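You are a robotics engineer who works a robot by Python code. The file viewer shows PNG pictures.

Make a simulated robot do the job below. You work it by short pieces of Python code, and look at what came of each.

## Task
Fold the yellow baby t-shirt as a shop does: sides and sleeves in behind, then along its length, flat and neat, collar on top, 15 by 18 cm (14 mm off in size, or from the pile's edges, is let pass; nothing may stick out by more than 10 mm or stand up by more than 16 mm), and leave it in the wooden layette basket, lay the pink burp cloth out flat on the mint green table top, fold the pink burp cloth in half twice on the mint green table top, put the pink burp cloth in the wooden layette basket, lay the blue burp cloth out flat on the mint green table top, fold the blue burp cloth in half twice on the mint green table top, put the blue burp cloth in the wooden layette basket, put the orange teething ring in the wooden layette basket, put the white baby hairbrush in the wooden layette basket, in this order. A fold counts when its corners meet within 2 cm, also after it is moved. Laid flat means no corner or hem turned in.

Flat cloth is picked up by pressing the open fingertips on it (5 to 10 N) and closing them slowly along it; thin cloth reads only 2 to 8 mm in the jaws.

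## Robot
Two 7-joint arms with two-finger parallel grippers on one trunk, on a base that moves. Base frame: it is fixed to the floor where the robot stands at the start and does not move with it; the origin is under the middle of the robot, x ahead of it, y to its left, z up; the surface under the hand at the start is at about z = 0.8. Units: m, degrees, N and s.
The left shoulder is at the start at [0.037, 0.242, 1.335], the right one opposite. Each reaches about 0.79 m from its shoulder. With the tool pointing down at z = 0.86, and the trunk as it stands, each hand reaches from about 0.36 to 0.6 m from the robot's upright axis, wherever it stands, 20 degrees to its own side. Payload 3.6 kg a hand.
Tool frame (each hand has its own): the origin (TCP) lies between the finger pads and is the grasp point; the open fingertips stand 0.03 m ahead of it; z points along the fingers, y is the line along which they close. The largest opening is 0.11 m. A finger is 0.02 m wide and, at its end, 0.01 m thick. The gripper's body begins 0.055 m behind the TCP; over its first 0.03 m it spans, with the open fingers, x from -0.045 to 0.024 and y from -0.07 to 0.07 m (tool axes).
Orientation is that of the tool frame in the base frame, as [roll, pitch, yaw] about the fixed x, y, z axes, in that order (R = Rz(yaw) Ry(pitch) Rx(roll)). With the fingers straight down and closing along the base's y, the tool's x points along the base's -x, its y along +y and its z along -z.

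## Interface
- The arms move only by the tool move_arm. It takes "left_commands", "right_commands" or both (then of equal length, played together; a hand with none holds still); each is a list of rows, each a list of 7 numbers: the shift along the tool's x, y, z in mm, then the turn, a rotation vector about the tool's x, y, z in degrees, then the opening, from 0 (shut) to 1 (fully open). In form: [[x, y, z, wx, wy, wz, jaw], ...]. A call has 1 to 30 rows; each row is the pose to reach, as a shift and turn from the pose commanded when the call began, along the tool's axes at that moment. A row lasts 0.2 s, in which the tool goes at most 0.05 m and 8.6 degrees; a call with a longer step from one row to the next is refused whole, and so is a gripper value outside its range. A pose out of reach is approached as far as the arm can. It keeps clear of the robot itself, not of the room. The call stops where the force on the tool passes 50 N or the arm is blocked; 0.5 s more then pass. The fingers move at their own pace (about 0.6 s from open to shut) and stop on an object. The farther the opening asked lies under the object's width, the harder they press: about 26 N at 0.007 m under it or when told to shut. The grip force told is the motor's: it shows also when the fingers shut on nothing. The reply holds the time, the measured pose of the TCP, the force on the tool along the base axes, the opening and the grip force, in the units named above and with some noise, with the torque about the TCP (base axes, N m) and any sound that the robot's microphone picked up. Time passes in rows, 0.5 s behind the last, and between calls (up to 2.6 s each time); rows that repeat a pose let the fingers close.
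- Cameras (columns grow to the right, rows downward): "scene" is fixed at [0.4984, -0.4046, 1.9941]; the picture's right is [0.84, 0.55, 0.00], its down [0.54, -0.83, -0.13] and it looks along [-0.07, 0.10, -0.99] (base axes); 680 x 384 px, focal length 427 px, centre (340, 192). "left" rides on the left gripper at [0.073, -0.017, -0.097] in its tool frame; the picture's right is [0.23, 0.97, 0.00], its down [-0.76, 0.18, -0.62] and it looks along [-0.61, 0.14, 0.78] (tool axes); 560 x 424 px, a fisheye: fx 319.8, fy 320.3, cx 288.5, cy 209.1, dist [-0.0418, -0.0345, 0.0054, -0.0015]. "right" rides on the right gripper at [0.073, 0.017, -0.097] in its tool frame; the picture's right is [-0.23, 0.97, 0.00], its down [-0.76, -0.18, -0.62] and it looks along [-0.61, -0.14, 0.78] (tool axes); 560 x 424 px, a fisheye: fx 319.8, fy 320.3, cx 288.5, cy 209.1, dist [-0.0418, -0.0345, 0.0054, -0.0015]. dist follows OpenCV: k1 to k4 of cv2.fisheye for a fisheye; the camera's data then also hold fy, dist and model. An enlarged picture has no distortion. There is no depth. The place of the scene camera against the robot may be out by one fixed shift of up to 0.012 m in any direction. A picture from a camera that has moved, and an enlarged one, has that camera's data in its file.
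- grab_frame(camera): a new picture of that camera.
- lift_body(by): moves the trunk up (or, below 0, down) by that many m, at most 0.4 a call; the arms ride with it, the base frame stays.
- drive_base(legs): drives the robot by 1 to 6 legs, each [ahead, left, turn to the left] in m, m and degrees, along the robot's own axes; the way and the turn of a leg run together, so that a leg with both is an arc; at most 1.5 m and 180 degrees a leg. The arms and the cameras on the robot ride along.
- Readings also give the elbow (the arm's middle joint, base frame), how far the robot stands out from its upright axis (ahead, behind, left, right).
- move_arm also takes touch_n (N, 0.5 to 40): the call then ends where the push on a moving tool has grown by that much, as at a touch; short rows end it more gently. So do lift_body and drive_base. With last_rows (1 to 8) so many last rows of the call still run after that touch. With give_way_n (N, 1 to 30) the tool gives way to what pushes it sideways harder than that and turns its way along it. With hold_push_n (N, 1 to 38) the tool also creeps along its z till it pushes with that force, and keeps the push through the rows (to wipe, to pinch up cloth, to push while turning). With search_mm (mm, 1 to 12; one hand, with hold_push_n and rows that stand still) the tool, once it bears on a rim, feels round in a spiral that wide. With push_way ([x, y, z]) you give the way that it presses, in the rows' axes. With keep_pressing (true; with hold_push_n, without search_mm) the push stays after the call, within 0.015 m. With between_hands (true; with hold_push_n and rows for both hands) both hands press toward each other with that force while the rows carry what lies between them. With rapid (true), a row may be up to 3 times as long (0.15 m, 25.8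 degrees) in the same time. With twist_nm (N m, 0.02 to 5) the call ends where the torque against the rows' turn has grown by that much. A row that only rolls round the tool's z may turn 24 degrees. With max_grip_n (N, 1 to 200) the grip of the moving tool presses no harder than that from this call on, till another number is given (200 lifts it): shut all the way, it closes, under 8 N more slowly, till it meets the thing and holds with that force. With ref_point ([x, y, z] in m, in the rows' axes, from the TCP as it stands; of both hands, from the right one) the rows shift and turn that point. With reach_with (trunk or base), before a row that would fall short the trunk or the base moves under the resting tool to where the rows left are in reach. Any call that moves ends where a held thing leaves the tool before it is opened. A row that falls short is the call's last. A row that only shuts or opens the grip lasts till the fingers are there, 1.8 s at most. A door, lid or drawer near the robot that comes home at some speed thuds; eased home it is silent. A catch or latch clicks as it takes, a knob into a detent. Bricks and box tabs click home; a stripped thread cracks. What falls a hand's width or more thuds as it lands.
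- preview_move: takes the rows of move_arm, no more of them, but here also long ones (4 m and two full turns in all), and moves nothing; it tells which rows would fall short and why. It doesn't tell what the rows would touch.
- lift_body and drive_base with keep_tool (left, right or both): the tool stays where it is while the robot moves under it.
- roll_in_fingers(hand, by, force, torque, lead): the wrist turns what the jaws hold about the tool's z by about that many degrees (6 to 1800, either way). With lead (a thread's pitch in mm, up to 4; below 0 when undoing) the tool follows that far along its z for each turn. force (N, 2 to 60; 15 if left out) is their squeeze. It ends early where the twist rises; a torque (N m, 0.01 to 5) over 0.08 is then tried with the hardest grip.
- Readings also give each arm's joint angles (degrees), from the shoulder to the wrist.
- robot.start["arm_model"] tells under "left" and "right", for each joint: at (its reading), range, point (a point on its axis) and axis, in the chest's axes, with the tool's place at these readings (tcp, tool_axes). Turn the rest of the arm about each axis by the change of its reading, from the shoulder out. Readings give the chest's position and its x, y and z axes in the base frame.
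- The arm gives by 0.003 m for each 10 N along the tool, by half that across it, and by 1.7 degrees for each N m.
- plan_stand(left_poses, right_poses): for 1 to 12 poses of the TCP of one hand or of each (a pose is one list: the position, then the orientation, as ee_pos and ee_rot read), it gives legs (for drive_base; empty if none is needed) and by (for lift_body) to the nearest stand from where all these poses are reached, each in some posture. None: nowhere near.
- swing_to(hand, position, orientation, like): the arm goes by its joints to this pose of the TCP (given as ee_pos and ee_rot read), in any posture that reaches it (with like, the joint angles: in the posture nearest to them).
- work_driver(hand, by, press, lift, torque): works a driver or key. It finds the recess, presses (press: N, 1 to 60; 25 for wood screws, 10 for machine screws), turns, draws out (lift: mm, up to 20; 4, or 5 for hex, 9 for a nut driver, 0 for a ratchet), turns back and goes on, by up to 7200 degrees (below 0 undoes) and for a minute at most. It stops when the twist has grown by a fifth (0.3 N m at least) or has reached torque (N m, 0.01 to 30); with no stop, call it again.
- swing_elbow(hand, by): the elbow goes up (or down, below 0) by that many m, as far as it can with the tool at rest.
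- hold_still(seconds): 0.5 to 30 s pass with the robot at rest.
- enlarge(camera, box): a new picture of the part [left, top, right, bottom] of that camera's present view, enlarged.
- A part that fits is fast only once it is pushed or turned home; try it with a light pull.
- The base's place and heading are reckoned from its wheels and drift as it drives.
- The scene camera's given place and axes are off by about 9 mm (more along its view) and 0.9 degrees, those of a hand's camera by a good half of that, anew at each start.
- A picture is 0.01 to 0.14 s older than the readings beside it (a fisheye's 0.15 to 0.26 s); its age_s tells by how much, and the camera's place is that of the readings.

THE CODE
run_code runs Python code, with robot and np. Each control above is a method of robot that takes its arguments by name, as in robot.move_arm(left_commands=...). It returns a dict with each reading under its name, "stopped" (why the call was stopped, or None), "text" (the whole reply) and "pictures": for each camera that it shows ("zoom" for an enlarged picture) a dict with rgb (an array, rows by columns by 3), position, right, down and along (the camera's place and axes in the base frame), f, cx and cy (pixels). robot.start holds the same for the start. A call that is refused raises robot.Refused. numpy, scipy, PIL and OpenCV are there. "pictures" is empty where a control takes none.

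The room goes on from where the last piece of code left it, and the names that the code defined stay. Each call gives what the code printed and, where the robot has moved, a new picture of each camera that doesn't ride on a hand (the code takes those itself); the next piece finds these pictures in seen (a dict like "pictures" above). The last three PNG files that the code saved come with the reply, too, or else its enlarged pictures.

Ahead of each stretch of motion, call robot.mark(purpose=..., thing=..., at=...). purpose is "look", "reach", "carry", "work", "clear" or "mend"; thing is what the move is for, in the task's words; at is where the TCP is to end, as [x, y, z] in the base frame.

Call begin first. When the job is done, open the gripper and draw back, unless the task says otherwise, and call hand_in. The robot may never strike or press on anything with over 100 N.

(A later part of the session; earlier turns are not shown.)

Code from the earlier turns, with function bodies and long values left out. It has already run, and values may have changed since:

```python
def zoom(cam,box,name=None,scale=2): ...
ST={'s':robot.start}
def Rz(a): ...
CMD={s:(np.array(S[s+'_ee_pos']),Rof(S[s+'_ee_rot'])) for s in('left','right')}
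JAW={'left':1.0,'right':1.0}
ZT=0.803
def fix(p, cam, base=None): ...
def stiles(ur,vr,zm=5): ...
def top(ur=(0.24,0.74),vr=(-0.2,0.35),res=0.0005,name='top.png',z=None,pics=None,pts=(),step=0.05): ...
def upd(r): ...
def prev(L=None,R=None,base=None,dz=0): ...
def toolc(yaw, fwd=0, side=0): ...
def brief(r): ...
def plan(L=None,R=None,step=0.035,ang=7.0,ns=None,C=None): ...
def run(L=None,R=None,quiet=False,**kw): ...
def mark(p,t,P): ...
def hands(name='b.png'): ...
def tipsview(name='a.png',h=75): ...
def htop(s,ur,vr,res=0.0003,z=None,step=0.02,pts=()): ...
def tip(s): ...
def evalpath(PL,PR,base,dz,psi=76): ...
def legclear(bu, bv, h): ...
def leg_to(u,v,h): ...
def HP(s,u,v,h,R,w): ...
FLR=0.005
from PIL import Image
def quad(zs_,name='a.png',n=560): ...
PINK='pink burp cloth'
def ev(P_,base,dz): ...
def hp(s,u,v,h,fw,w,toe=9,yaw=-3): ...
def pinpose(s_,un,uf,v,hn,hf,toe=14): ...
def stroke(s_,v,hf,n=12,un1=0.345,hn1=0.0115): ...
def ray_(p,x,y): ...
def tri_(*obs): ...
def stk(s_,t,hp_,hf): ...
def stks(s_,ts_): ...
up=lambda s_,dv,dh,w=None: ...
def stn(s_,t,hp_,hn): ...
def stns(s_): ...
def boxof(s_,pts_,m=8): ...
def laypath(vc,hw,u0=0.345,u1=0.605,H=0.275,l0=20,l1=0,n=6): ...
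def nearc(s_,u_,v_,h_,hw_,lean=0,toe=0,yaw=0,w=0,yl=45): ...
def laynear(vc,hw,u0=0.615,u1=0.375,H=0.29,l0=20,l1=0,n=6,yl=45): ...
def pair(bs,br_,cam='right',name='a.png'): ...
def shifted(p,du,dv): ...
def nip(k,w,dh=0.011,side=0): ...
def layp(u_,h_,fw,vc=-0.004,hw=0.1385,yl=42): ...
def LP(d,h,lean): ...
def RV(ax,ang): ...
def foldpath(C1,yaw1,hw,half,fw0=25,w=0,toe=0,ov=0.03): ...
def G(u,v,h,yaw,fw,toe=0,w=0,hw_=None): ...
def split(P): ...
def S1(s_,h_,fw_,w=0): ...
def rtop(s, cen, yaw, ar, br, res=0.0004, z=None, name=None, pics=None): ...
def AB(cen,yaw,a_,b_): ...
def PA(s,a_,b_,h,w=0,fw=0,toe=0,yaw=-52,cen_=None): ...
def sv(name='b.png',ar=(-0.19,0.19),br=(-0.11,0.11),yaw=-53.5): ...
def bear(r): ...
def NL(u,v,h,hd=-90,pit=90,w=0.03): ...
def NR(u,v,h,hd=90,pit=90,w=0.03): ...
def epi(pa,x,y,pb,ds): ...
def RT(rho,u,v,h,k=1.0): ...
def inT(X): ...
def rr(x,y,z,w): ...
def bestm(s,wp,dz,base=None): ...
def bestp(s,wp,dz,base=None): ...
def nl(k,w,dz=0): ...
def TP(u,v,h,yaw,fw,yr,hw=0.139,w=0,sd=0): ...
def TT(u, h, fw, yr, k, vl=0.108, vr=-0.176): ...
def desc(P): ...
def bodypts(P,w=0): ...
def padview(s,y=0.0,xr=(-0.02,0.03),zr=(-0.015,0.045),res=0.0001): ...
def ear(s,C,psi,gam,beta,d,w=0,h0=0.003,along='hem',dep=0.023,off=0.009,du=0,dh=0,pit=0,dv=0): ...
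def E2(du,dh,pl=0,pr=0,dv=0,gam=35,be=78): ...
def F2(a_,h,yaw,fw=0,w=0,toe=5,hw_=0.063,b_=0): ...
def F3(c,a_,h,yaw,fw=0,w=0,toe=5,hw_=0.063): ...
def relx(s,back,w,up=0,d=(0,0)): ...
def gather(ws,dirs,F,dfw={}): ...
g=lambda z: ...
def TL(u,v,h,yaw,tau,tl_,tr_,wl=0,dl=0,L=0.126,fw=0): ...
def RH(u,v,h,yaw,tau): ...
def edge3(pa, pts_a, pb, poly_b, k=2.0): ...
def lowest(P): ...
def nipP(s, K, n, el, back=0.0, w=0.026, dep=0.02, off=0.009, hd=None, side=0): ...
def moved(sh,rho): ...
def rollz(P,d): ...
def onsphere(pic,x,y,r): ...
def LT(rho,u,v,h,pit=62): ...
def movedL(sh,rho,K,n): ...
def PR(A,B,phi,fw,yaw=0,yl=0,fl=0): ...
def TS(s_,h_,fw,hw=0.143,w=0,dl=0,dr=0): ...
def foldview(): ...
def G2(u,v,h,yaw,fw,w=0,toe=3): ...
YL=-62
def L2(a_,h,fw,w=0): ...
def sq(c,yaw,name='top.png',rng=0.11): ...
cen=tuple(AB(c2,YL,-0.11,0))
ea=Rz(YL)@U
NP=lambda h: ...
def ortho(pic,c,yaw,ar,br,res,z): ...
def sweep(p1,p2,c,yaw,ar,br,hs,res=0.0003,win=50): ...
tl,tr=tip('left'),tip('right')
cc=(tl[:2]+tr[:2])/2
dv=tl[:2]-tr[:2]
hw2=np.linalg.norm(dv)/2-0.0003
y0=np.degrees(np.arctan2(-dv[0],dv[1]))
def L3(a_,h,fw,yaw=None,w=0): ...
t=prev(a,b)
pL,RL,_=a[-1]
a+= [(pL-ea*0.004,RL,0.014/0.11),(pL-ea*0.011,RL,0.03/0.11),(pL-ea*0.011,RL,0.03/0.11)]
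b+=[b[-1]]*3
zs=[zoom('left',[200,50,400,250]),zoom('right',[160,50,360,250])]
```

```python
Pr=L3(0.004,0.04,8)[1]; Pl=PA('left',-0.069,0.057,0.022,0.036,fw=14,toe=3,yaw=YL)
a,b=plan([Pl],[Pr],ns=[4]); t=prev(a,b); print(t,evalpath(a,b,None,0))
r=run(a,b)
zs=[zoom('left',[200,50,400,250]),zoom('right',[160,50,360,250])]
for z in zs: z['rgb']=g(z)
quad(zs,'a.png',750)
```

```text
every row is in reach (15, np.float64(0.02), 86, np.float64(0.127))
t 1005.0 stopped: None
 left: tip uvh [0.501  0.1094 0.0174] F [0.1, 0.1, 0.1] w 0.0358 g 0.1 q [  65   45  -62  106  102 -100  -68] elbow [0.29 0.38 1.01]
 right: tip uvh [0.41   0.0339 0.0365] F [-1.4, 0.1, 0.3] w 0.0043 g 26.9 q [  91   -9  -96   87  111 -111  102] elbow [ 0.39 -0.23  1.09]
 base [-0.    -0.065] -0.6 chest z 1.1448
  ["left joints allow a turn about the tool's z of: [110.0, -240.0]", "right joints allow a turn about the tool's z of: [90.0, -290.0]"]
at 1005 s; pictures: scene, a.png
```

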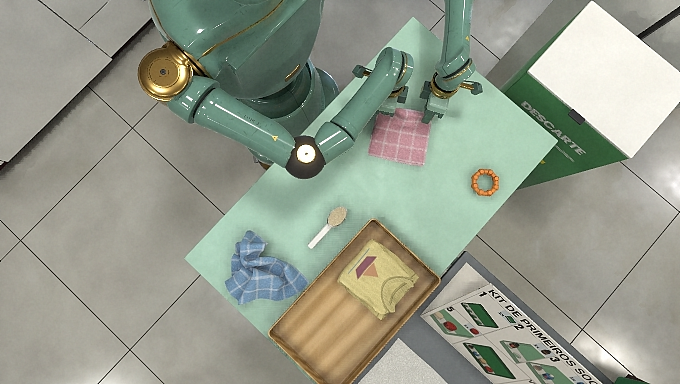

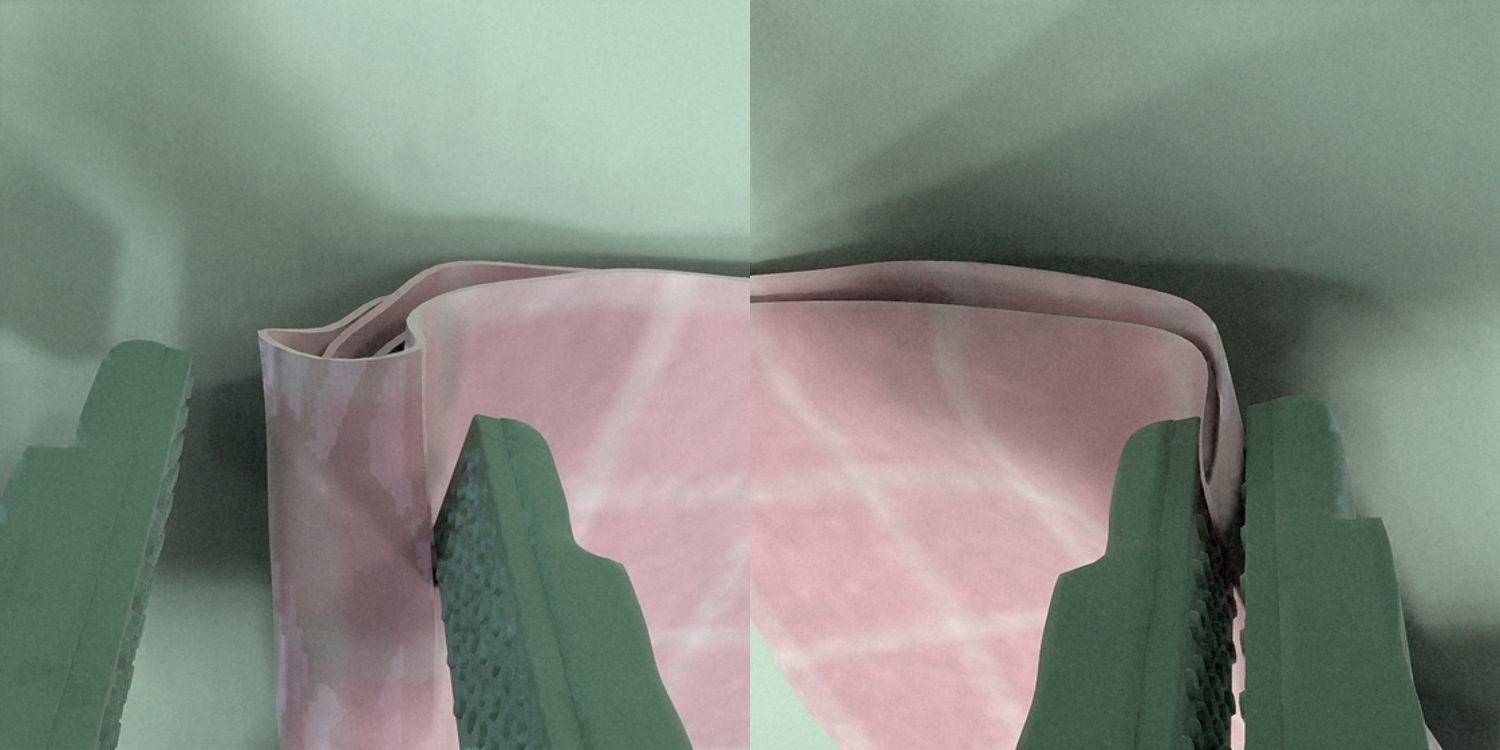

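```python
q=AB(cc,YL,0.014,-hw2); Pr=HP('right',q[0],q[1],0.058,Rz(y0)@toolc(90,10,13),0)
Pl=PA('left',-0.060,0.057,0.027,0.04,fw=26,toe=3,yaw=YL)
a,b=plan([Pl],[Pr],ns=[4]); t=prev(a,b); print(t,evalpath(a,b,None,0))
if t.startswith('every'):
    r=run(a,b); bl=robot.grab_frame(camera='left')['pictures']['left']; zV=fix(zoom('left',[200,50,400,250]),'left',bl)
    zs=[dict(zV),zoom('right',[160,50,360,250])]
    for z in zs: z['rgb']=g(z)
    quad(zs,'a.png',750); bs=robot.grab_frame(camera='scene')['pictures']['scene']; zS=shifted(fix(zoom('scene',[365,85,450,175],'b.png',2),'scene',bs),0.009,-0.003)
```

```text
every row is in reach (16, np.float64(0.033), 90, np.float64(0.097))
t 1006.2 stopped: None
 left: tip uvh [0.5054 0.1025 0.0218] F [0.0, 0.2, 0.1] w 0.0388 g 0.0 q [ 57  49 -55 109  98 -87 -79] elbow [0.26 0.39 1.  ]
 right: tip uvh [0.4147 0.0277 0.054 ] F [-1.5, 0.5, 0.5] w 0.0043 g 25.8 q [  94   -5  -97   98  102 -110  108] elbow [ 0.39 -0.25  1.1 ]
 base [-0.    -0.065] -0.6 chest z 1.1448
  ["left joints allow a turn about the tool's z of: [90.0, -250.0]", "right joints allow a turn about the tool's z of: [70.0, -290.0]"]
at 1006 s; pictures: scene, a.png, b.png
```

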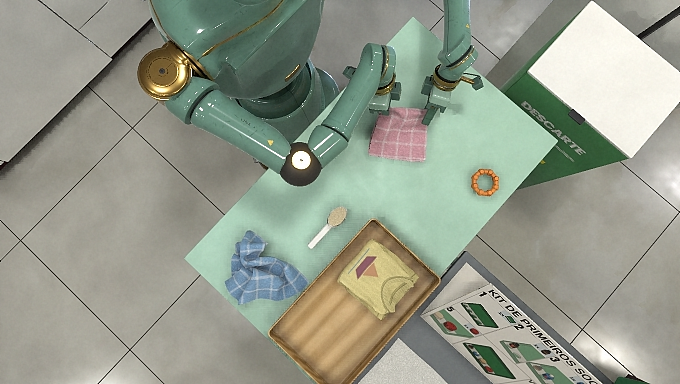

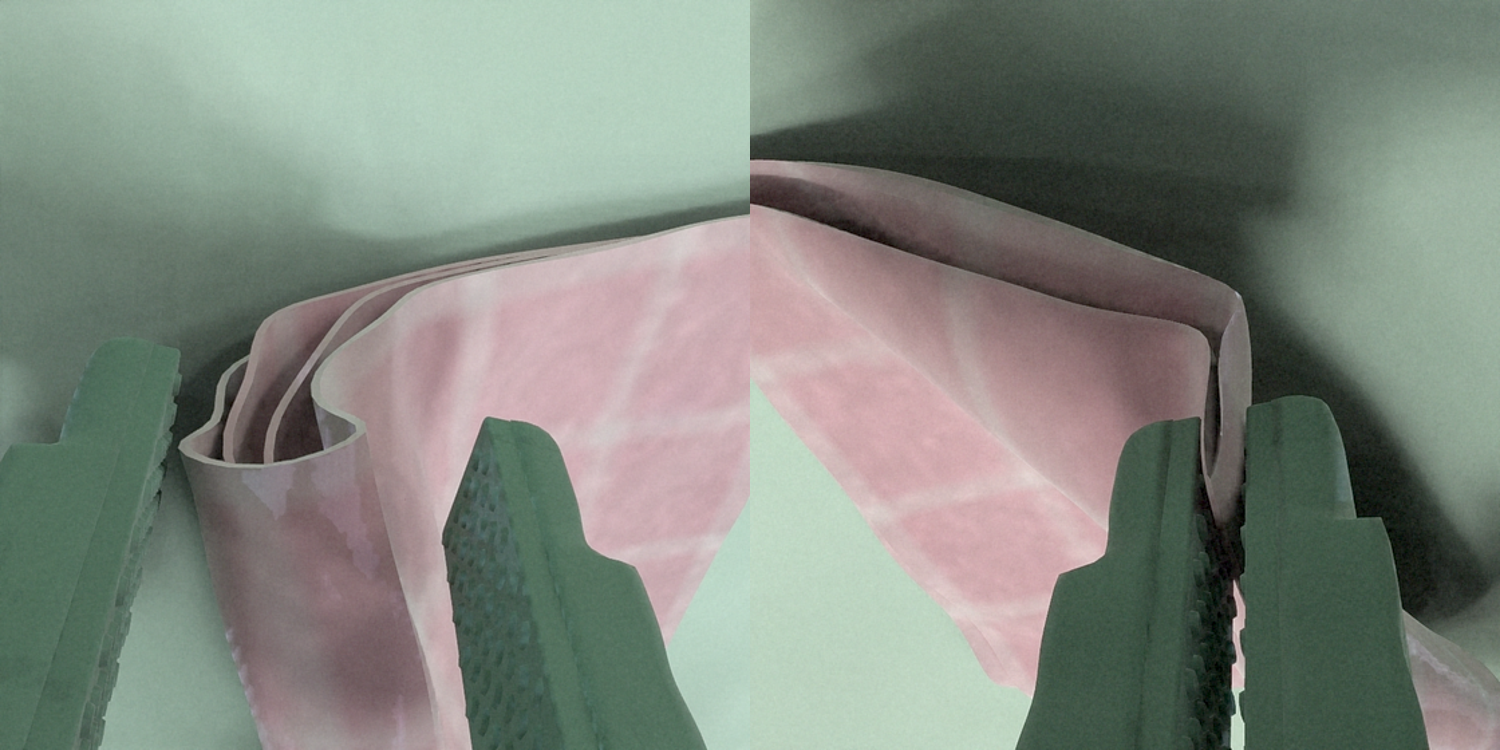

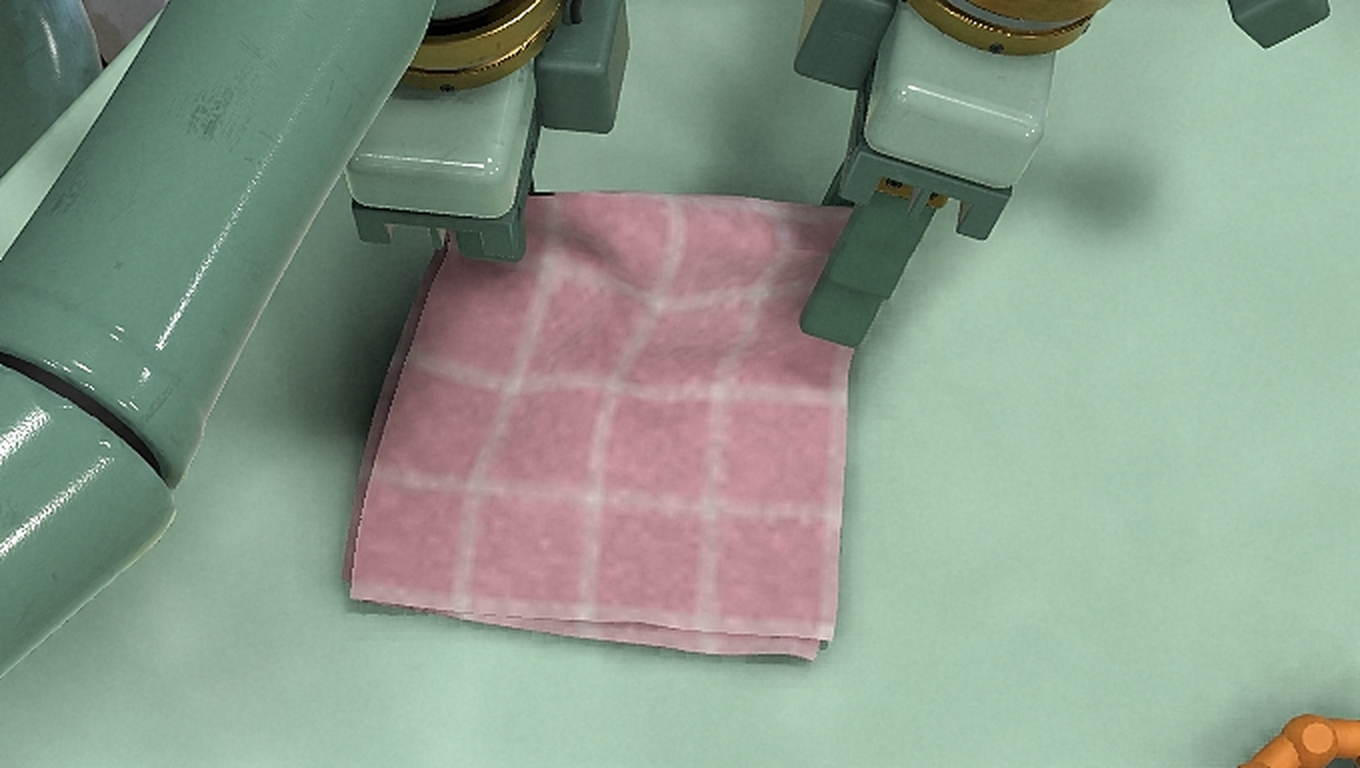

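```python
p,R=CMD['left']; yv=R[:,1]*np.sign(R[:,1]@ea)
p1=p-yv*0.0055+R[:,2]*0.004
a=[(p1,R,0.034/0.11),(p1,R,0.026/0.11),(p1,R,0.019/0.11),(p1,R,0.012/0.11),(p1,R,0),(p1,R,0)]
r=run(a); zs=[zoom('left',[200,50,400,250]),zoom('left',[243,105,333,195])]
for z in zs: z['rgb']=g(z)
quad(zs,'a.png',750)
```

```text
t 1008.7 stopped: None
 left: tip uvh [0.5034 0.1053 0.0159] F [-0.2, -0.1, 0.2] w 0.0042 g 26.1 q [ 56  49 -55 108  97 -86 -80] elbow [0.26 0.4  1.  ]
 right: tip uvh [0.4146 0.0278 0.054 ] F [-1.5, 0.4, 0.7] w 0.0043 g 26.0 q [  94   -5  -97   98  102 -110  108] elbow [ 0.39 -0.25  1.1 ]
 base [-0.    -0.065] -0.6 chest z 1.1448
  ["left joints allow a turn about the tool's z of: [90.0, -250.0]"]
at 1009 s; pictures: scene, a.png
```

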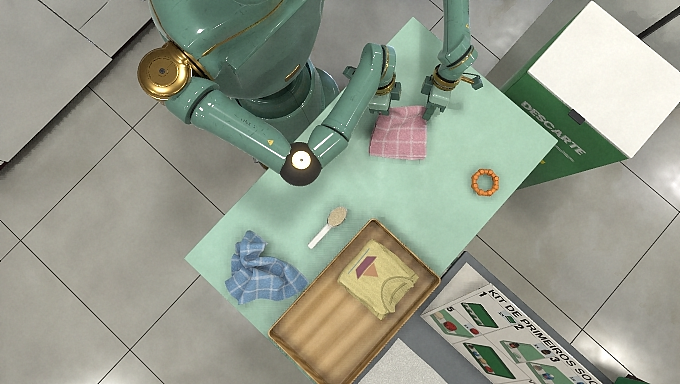

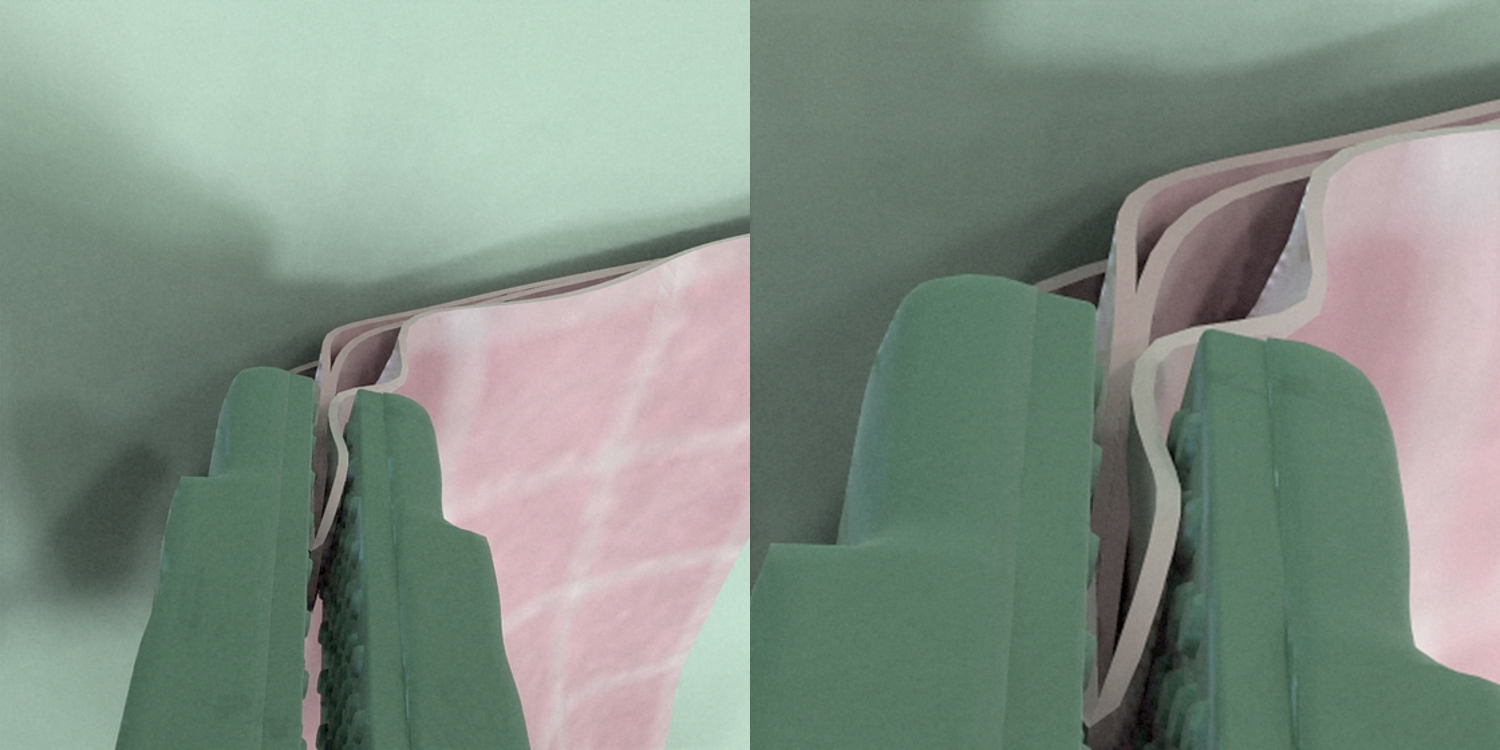

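```python
hw2=0.060
def B2(u,h,fw,v=-0.50,yaw=0,w=0): return G2(u,v,h+FLR,yaw,fw,w)
cz=ST['s']['chest position'][2]
for base in((0.084,-0.50,0),(0.084,-0.42,0),(0.084,-0.38,-10),(0.06,-0.50,0),(0.084,-0.322,0),(0.084,-0.322,-15)):
    try: lc=legclear(*base)
    except Exception as e: lc=legclear(base)
    print(base,np.round(lc,3),[(z_,ev([B2(0.745,0.012,-3)],base,z_-cz)[::2],ev([B2(0.84,0.19,30),B2(0.665,0.012,12)],base,z_-cz)[::2]) for z_ in(1.05,1.10,1.145)])
top((0.54,0.95),(-0.68,-0.16),0.0005,'top.png',step=0.05)
```

```text
(0.084, -0.5, 0) 0.0 [(1.05, (24.0, 39.0), (27.0, 45.0)), (1.1, (16.0, 20.0), (26.0, 43.0)), (1.145, (-99.0, 0.0), (25.0, 39.0))]
(0.084, -0.42, 0) 0.009 [(1.05, (-99.0, 0.0), (-99.0, 0.0)), (1.1, (-99.0, 0.0), (-99.0, 0.0)), (1.145, (-99.0, 0.0), (-99.0, 0.0))]
(0.084, -0.38, -10) 0.042 [(1.05, (-99.0, 0.0), (21.0, 28.0)), (1.1, (-99.0, 0.0), (19.0, 25.0)), (1.145, (-99.0, 0.0), (-99.0, 0.0))]
(0.06, -0.5, 0) 0.01 [(1.05, (-99.0, 0.0), (18.0, 24.0)), (1.1, (-99.0, 0.0), (15.0, 18.0)), (1.145, (-99.0, 0.0), (-99.0, 0.0))]
(0.084, -0.322, 0) 0.064 [(1.05, (-99.0, 0.0), (-99.0, 0.0)), (1.1, (-99.0, 0.0), (-99.0, 0.0)), (1.145, (-99.0, 0.0), (-99.0, 0.0))]
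(0.084, -0.322, -15) 0.072 [(1.05, (-99.0, 0.0), (-99.0, 0.0)), (1.1, (-99.0, 0.0), (-99.0, 0.0)), (1.145, (-99.0, 0.0), (-99.0, 0.0))]
at 1009 s; pictures: top.png
```

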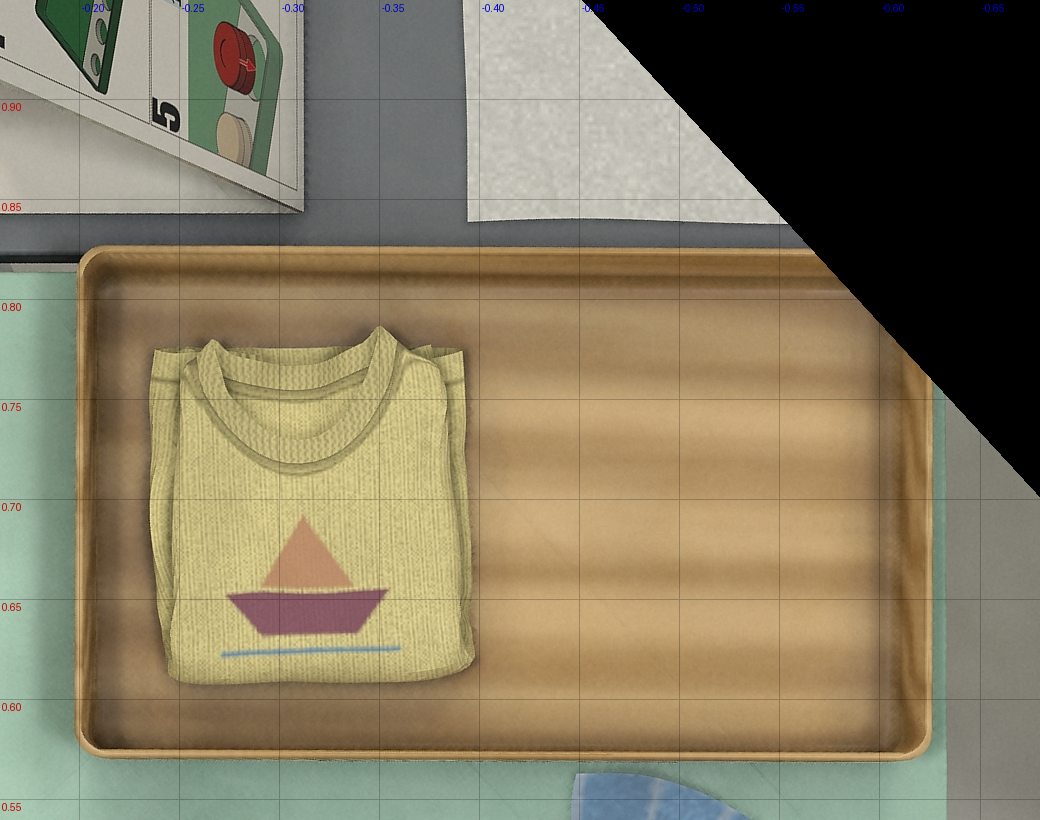

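```python
VB=-0.503
PB=[B2(0.845,0.205,32,VB),B2(0.845,0.165,32,VB),B2(0.80,0.13,30,VB),B2(0.72,0.095,24,VB),B2(0.665,0.012,12,VB)]
res=[]
for bu in(0.03,0.06,0.084):
  for bv in(-0.34,-0.37,-0.40,-0.43,-0.46,-0.5):
    for bh in(0,-8,-16,-24):
        lc=legclear(bu,bv,bh)
        if lc<0.03: continue
        for z_ in(1.06,1.11):
            e=ev(PB,(bu,bv,bh),z_-cz)
            if e[0]>0: res.append((e[2],e[0],e[1],round(float(lc),3),bu,bv,bh,z_))
for x in sorted(res,reverse=True)[:12]: print(x)
```

```text
(30.0, 16.0, 0.019, 0.036, 0.084, -0.37, -8, 1.06)
(28.0, 15.0, 0.019, 0.036, 0.084, -0.37, -8, 1.11)
at 1009 s; pictures: none, as the robot has not moved
```

```python
for fw0 in(32,40,48):
    PB=[B2(0.845,0.205,fw0,VB),B2(0.845,0.165,fw0,VB),B2(0.80,0.13,fw0-3,VB),B2(0.72,0.095,fw0-14,VB),B2(0.665,0.012,12,VB)]
    print(fw0,[(bs_,z_,ev(PB,bs_,z_-cz)[:3]) for bs_ in((0.08,-0.37,-9),(0.08,-0.35,-9)) for z_ in(1.09,1.145)])
q=AB(cc,YL,0.03,0)
P=[G2(q[0]-0.002,q[1]+0.008,0.075,y0,15),G2(0.49,0.0,0.13,y0+8,12),G2(0.51,-0.02,0.175,y0+30,12),G2(0.535,-0.05,0.21,0,16)]
a,b=plan(*split(P),step=0.02,ang=5); t=prev(a,b); print(len(a),t,evalpath(a,b,None,0))
print([round(float(np.linalg.norm(x[0]+0.03*x[1][:,2]-y[0]-0.03*y[1][:,2])),3) for x,y in zip(a,b)])
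if t.startswith('every'):
    mark('carry',PINK,a[-1][0]); r=run(a,b)
    P_=hands('b.png'); zs=[zoom('left',[150,20,330,200]),zoom('right',[250,10,430,190])]
    for z in zs: z['rgb']=g(z)
    quad(zs,'a.png',700)
```

```text
32 [((0.08, -0.37, -9), 1.09, (18.0, 0.019, 28.0)), ((0.08, -0.37, -9), 1.145, (13.0, 0.019, 15.0)), ((0.08, -0.35, -9), 1.09, (-99.0, 0.0, 0.0)), ((0.08, -0.35, -9), 1.145, (-99.0, 0.0, 0.0))]
40 [((0.08, -0.37, -9), 1.09, (25.0, 0.019, 49.0)), ((0.08, -0.37, -9), 1.145, (23.0, 0.019, 45.0)), ((0.08, -0.35, -9), 1.09, (20.0, 0.019, 43.0)), ((0.08, -0.35, -9), 1.145, (18.0, 0.019, 37.0))]
48 [((0.08, -0.37, -9), 1.09, (29.0, 0.019, 60.0)), ((0.08, -0.37, -9), 1.145, (28.0, 0.019, 56.0)), ((0.08, -0.35, -9), 1.09, (25.0, 0.019, 55.0)), ((0.08, -0.35, -9), 1.145, (23.0, 0.019, 50.0))]
20 every row is in reach (13, np.float64(0.015), 87, np.float64(0.105))
[0.121, 0.12, 0.12, 0.12, 0.12, 0.12, 0.12, 0.12, 0.12, 0.119, 0.118, 0.118, 0.119, 0.12, 0.118, 0.116, 0.116, 0.116, 0.118, 0.12]
t 1013.4 stopped: None
 left: tip uvh [0.5346 0.0096 0.2053] F [-0.1, 0.3, -0.2] w 0.0042 g 26.0 q [ 106   27  -82  103  119 -113   22] elbow [0.38 0.29 1.17]
 right: tip uvh [ 0.5345 -0.1093  0.2072] F [-1.6, 0.3, 1.1] w 0.0042 g 25.5 q [  94   18  -67   98  120 -132   31] elbow [ 0.39 -0.38  1.12]
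 base [-0.    -0.065] -0.6 chest z 1.145
  ["left joints allow a turn about the tool's z of: [220.0, -190.0]", "right joints allow a turn about the tool's z of: [190.0, -220.0]"]
at 1014 s; pictures: scene, b.png, a.png
```

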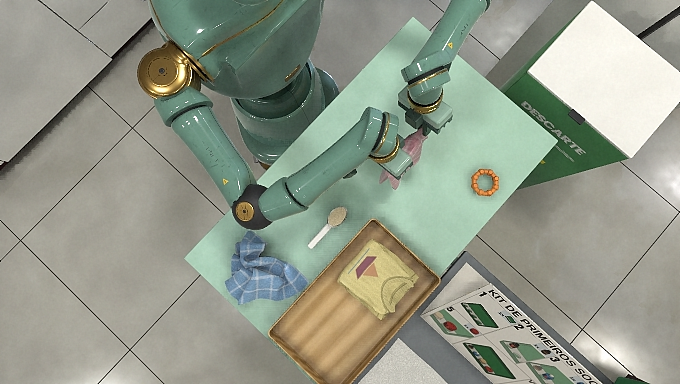

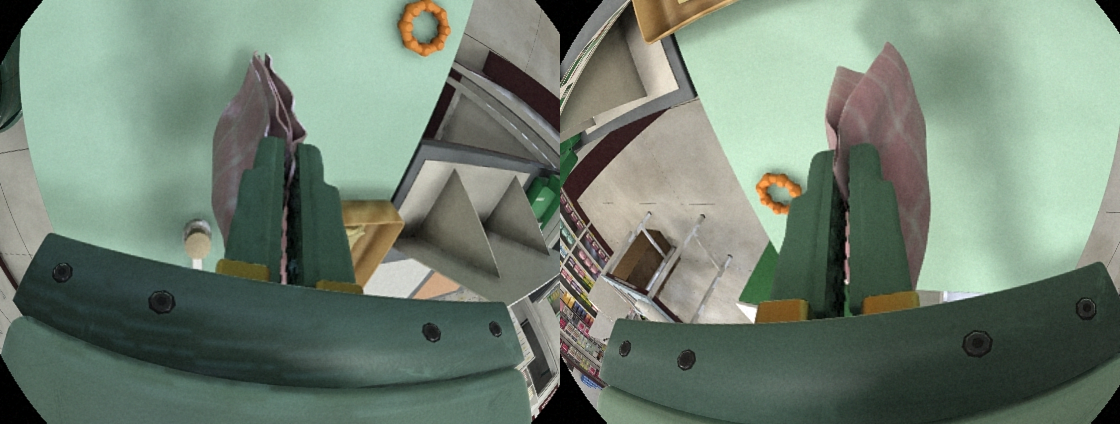

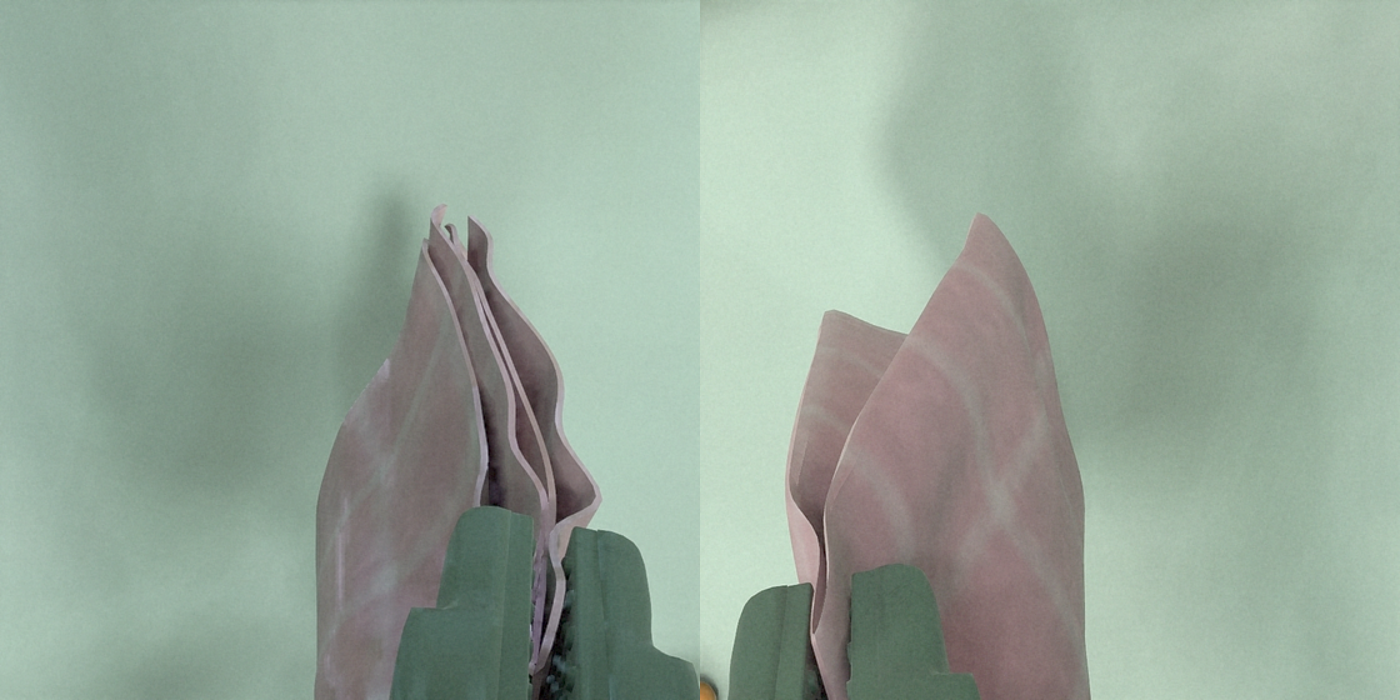

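```python
BP=(0.078,-0.36,-9); print(legclear(*BP))
mark('carry',PINK,B2(0.665,0.012,12,VB)[0][0])
r=upd(robot.drive_base(legs=[leg_to(*BP)])); brief(r); P_=hands('b.png')
Image.fromarray(np.hstack([htop('left',(0.50,0.86),(-0.42,-0.17),0.0005,z=ZT+0.05,step=0.02),htop('right',(0.50,0.86),(-0.68,-0.48),0.0005,z=ZT+0.051,step=0.02)])).save('a.png')
```

```text
0.04687452286532772
t 1016.5 stopped: None
 left: tip uvh [ 0.6189 -0.3747  0.2052] F [-0.3, 0.0, -0.1] w 0.0042 g 26.1 q [ 106   27  -82  103  119 -113   22] elbow [ 0.51 -0.07  1.17]
 right: tip uvh [ 0.6019 -0.4926  0.2073] F [-1.9, 0.5, 1.1] w 0.0042 g 25.7 q [  95   18  -67   98  120 -132   31] elbow [ 0.42 -0.74  1.12]
 base [ 0.084 -0.372] -9.0 chest z 1.1449
at 1017 s; pictures: scene, b.png, a.png
```

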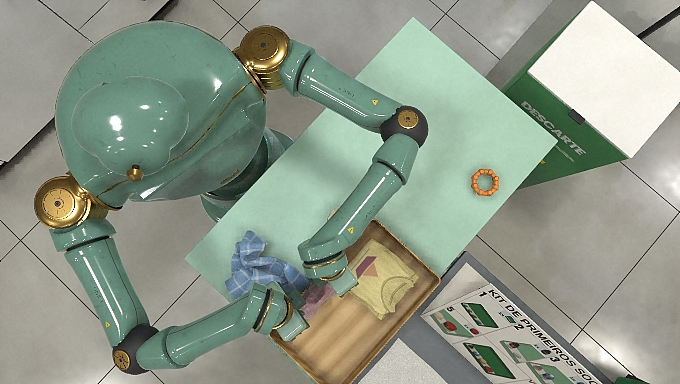

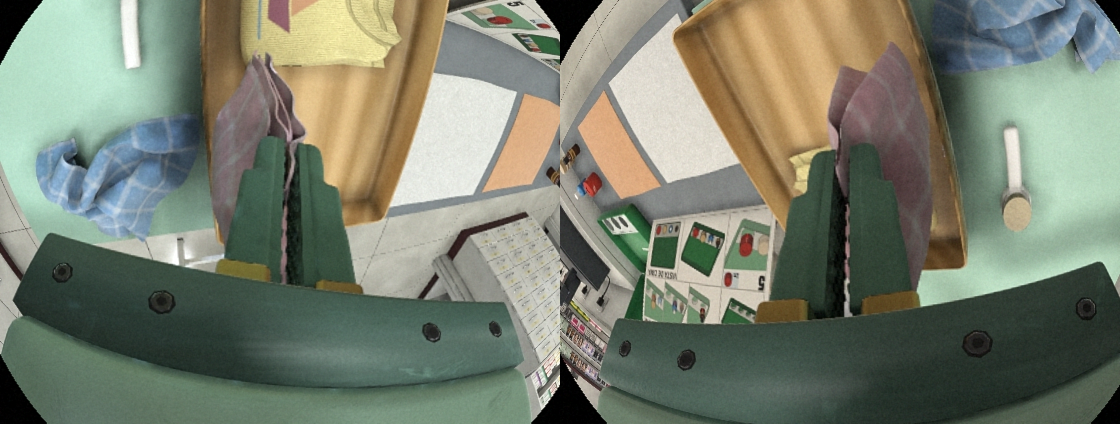

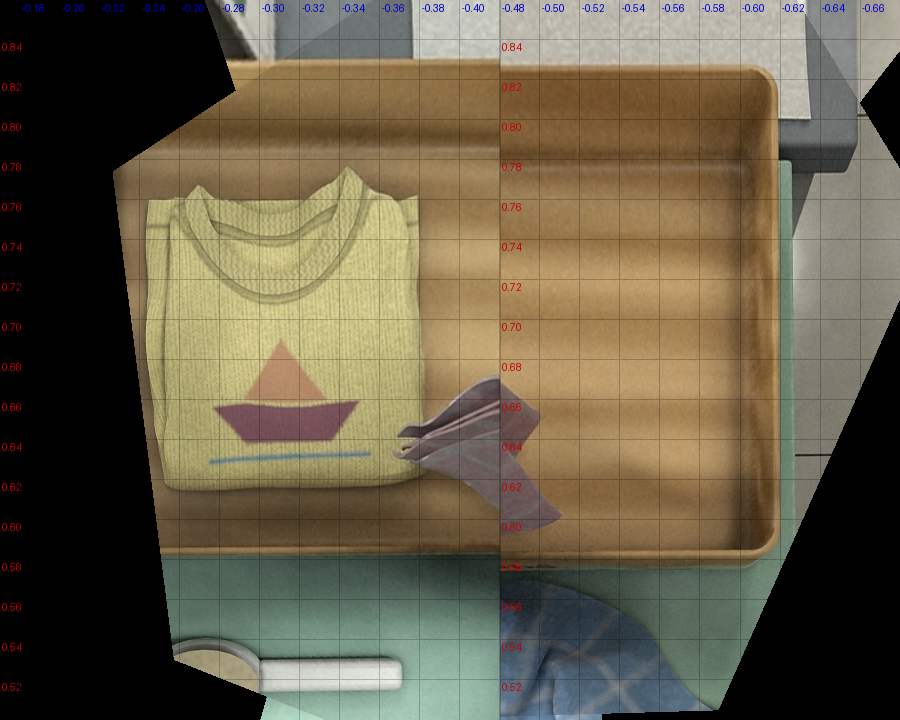

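```python
VB=-0.502
PB=[B2(0.72,0.215,28,-0.48,-4),B2(0.82,0.215,38,VB),B2(0.848,0.20,41,VB),B2(0.846,0.168,41,VB),B2(0.81,0.14,38,VB),B2(0.76,0.115,32,VB),B2(0.715,0.095,26,VB),B2(0.692,0.075,22,VB),B2(0.677,0.045,17,VB)]
a,b=plan(*split(PB),ns=[5,4,2,2,3,3,3,2,3]); t=prev(a,b); print(len(a),t,evalpath(a,b,None,0))
if t.startswith('every'):
    r=run(a,b); P_=hands('b.png')
    Image.fromarray(np.hstack([htop('left',(0.62,0.84),(-0.50,-0.37),0.0003,z=ZT+0.004,step=0.02),htop('right',(0.62,0.84),(-0.63,-0.50),0.0003,z=ZT+0.005,step=0.02)])).save('a.png')
    top((0.58,0.84),(-0.63,-0.36),0.0003,'top.png',step=0.02,z=ZT+0.008,pics=stiles((0.58,0.84),(-0.63,-0.36),6))
```

```text
27 every row is in reach (24, np.float64(0.017), 44, np.float64(0.219))
t 1023.2 stopped: None
 left: tip uvh [ 0.6773 -0.4414  0.0455] F [0.2, -0.1, 0.0] w 0.0041 g 26.2 q [ 86  11 -84  77  90 -99  15] elbow [ 0.51 -0.16  1.07]
 right: tip uvh [ 0.6766 -0.5619  0.0463] F [-1.5, 0.5, 1.4] w 0.0041 g 26.0 q [  70   18  -56   82   83 -111  -15] elbow [ 0.38 -0.74  1.  ]
 base [ 0.084 -0.372] -9.0 chest z 1.1443
  ["left joints allow a turn about the tool's z of: [180.0, -150.0]", "right joints allow a turn about the tool's z of: [190.0, -150.0]"]
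at 1023 s; pictures: scene, b.png, a.png, top.png
```

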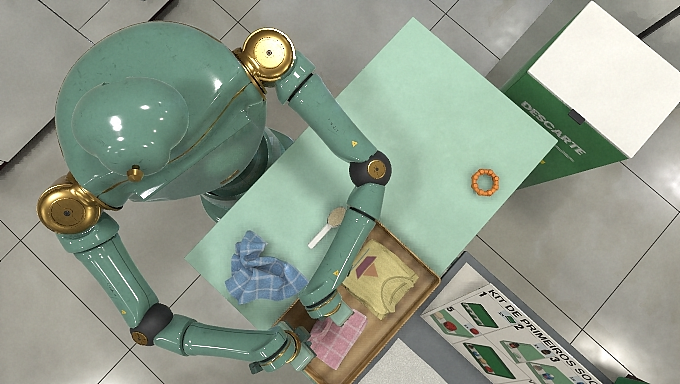

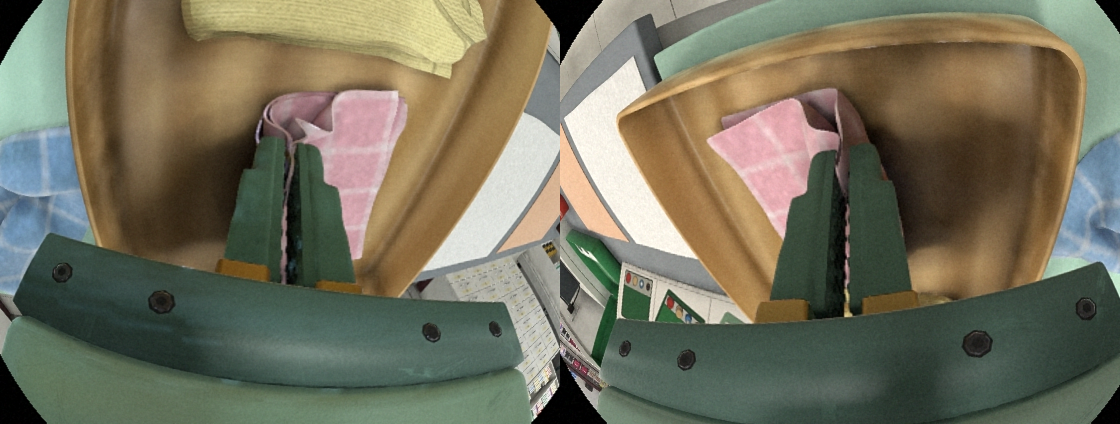

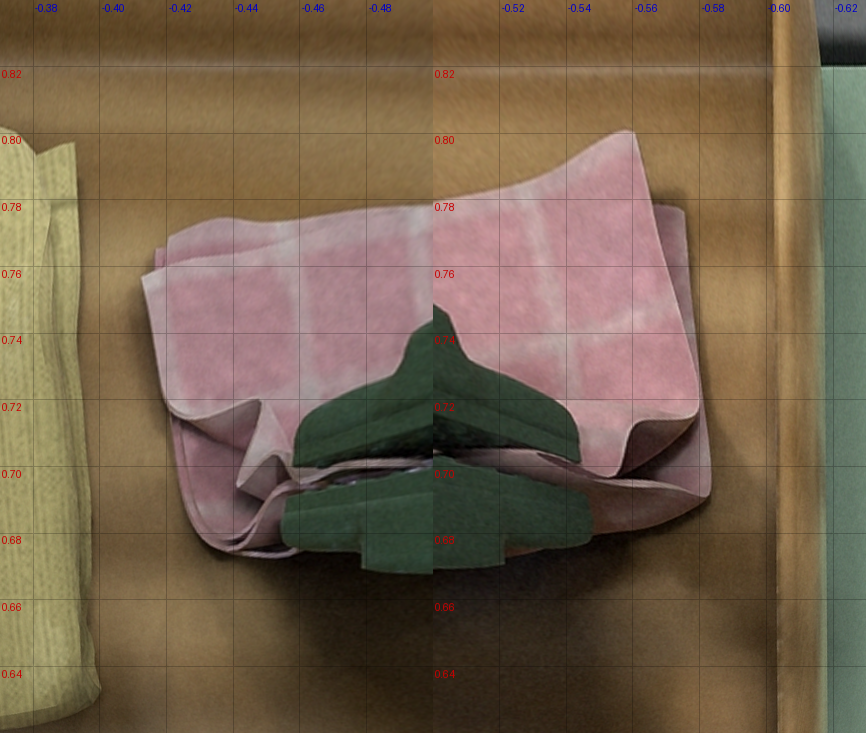

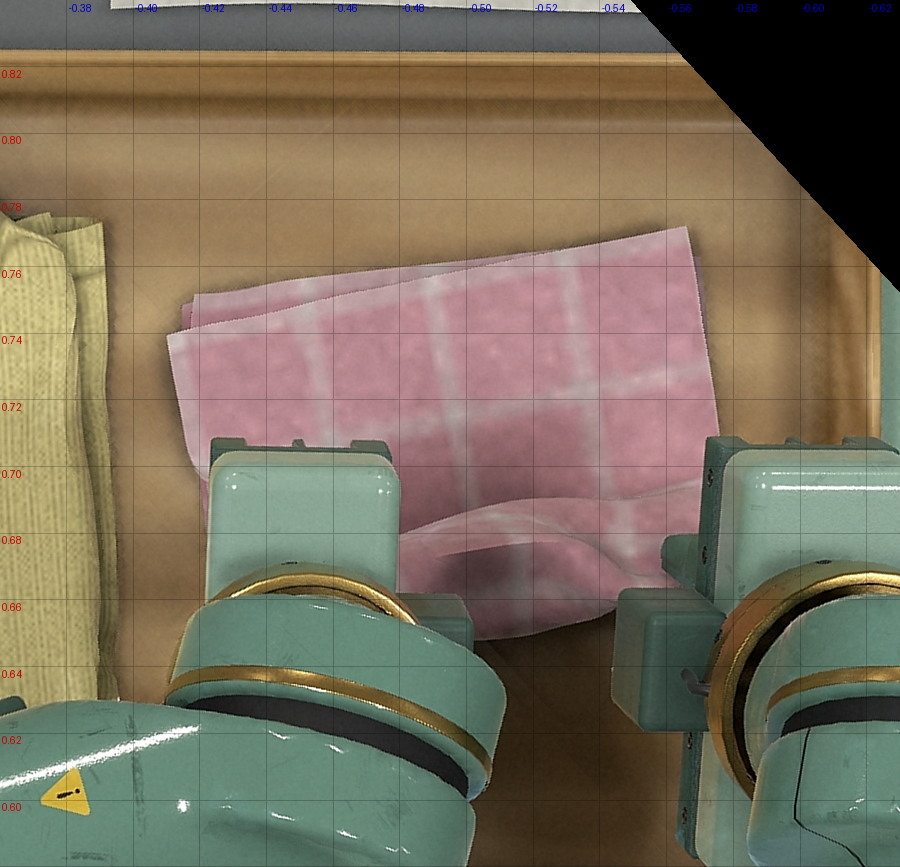

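```python
brief(ST['s'])
def B3(ul,ur,h,fw,w=0,vl=-0.4425,vr=-0.5605):
    return [HP('left',ul,vl,h+FLR,toolc(-90,fw,-3),w),HP('right',ur,vr,h+FLR,toolc(90,fw,3),w)]
PB=[B3(0.655,0.662,0.036,12),B3(0.638,0.650,0.021,7),B3(0.630,0.644,0.012,4)]
a,b=plan(*split(PB),ns=[2,2,2]); t=prev(a,b); print(t,evalpath(a,b,None,0))
def basketview():
    Image.fromarray(np.hstack([htop('left',(0.58,0.82),(-0.50,-0.37),0.0003,z=ZT+0.006,step=0.02),htop('right',(0.58,0.82),(-0.63,-0.50),0.0003,z=ZT+0.007,step=0.02)])).save('a.png')
    top((0.57,0.82),(-0.63,-0.37),0.0003,'top.png',step=0.02,z=ZT+0.008,pics=stiles((0.57,0.82),(-0.63,-0.37),6))
if t.startswith('every'):
    mark('carry',PINK,a[-1][0]); r=run(a,b); P_=hands('b.png'); basketview()
```

```text
t 1023.2 stopped: None
 left: tip uvh [ 0.6773 -0.4414  0.0455] F [0.2, -0.1, 0.0] w 0.0041 g 26.2 q [ 86  11 -84  77  90 -99  15] elbow [ 0.51 -0.16  1.07]
 right: tip uvh [ 0.6766 -0.5619  0.0463] F [-1.5, 0.5, 1.4] w 0.0041 g 26.0 q [  70   18  -56   82   83 -111  -15] elbow [ 0.38 -0.74  1.  ]
 base [ 0.084 -0.372] -9.0 chest z 1.1443
  ["left joints allow a turn about the tool's z of: [180.0, -150.0]", "right joints allow a turn about the tool's z of: [190.0, -150.0]"]
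every row is in reach (33, np.float64(0.017), 75, np.float64(0.261))
t 1024.8 stopped: None
 left: tip uvh [ 0.6296 -0.4432  0.0139] F [-0.4, 0.1, 3.9] w 0.0042 g 25.6 q [  83   10  -83   75  102 -102   15] elbow [ 0.5  -0.17  1.05]
 right: tip uvh [ 0.6437 -0.5604  0.0141] F [-1.2, -0.2, 1.1] w 0.004 g 25.4 q [  70   16  -58   74   95 -118  -13] elbow [ 0.39 -0.73  1.  ]
 base [ 0.084 -0.372] -9.0 chest z 1.1444
  ["left joints allow a turn about the tool's z of: [180.0, -160.0]", "right joints allow a turn about the tool's z of: [180.0, -160.0]"]
at 1025 s; pictures: scene, b.png, a.png, top.png
```

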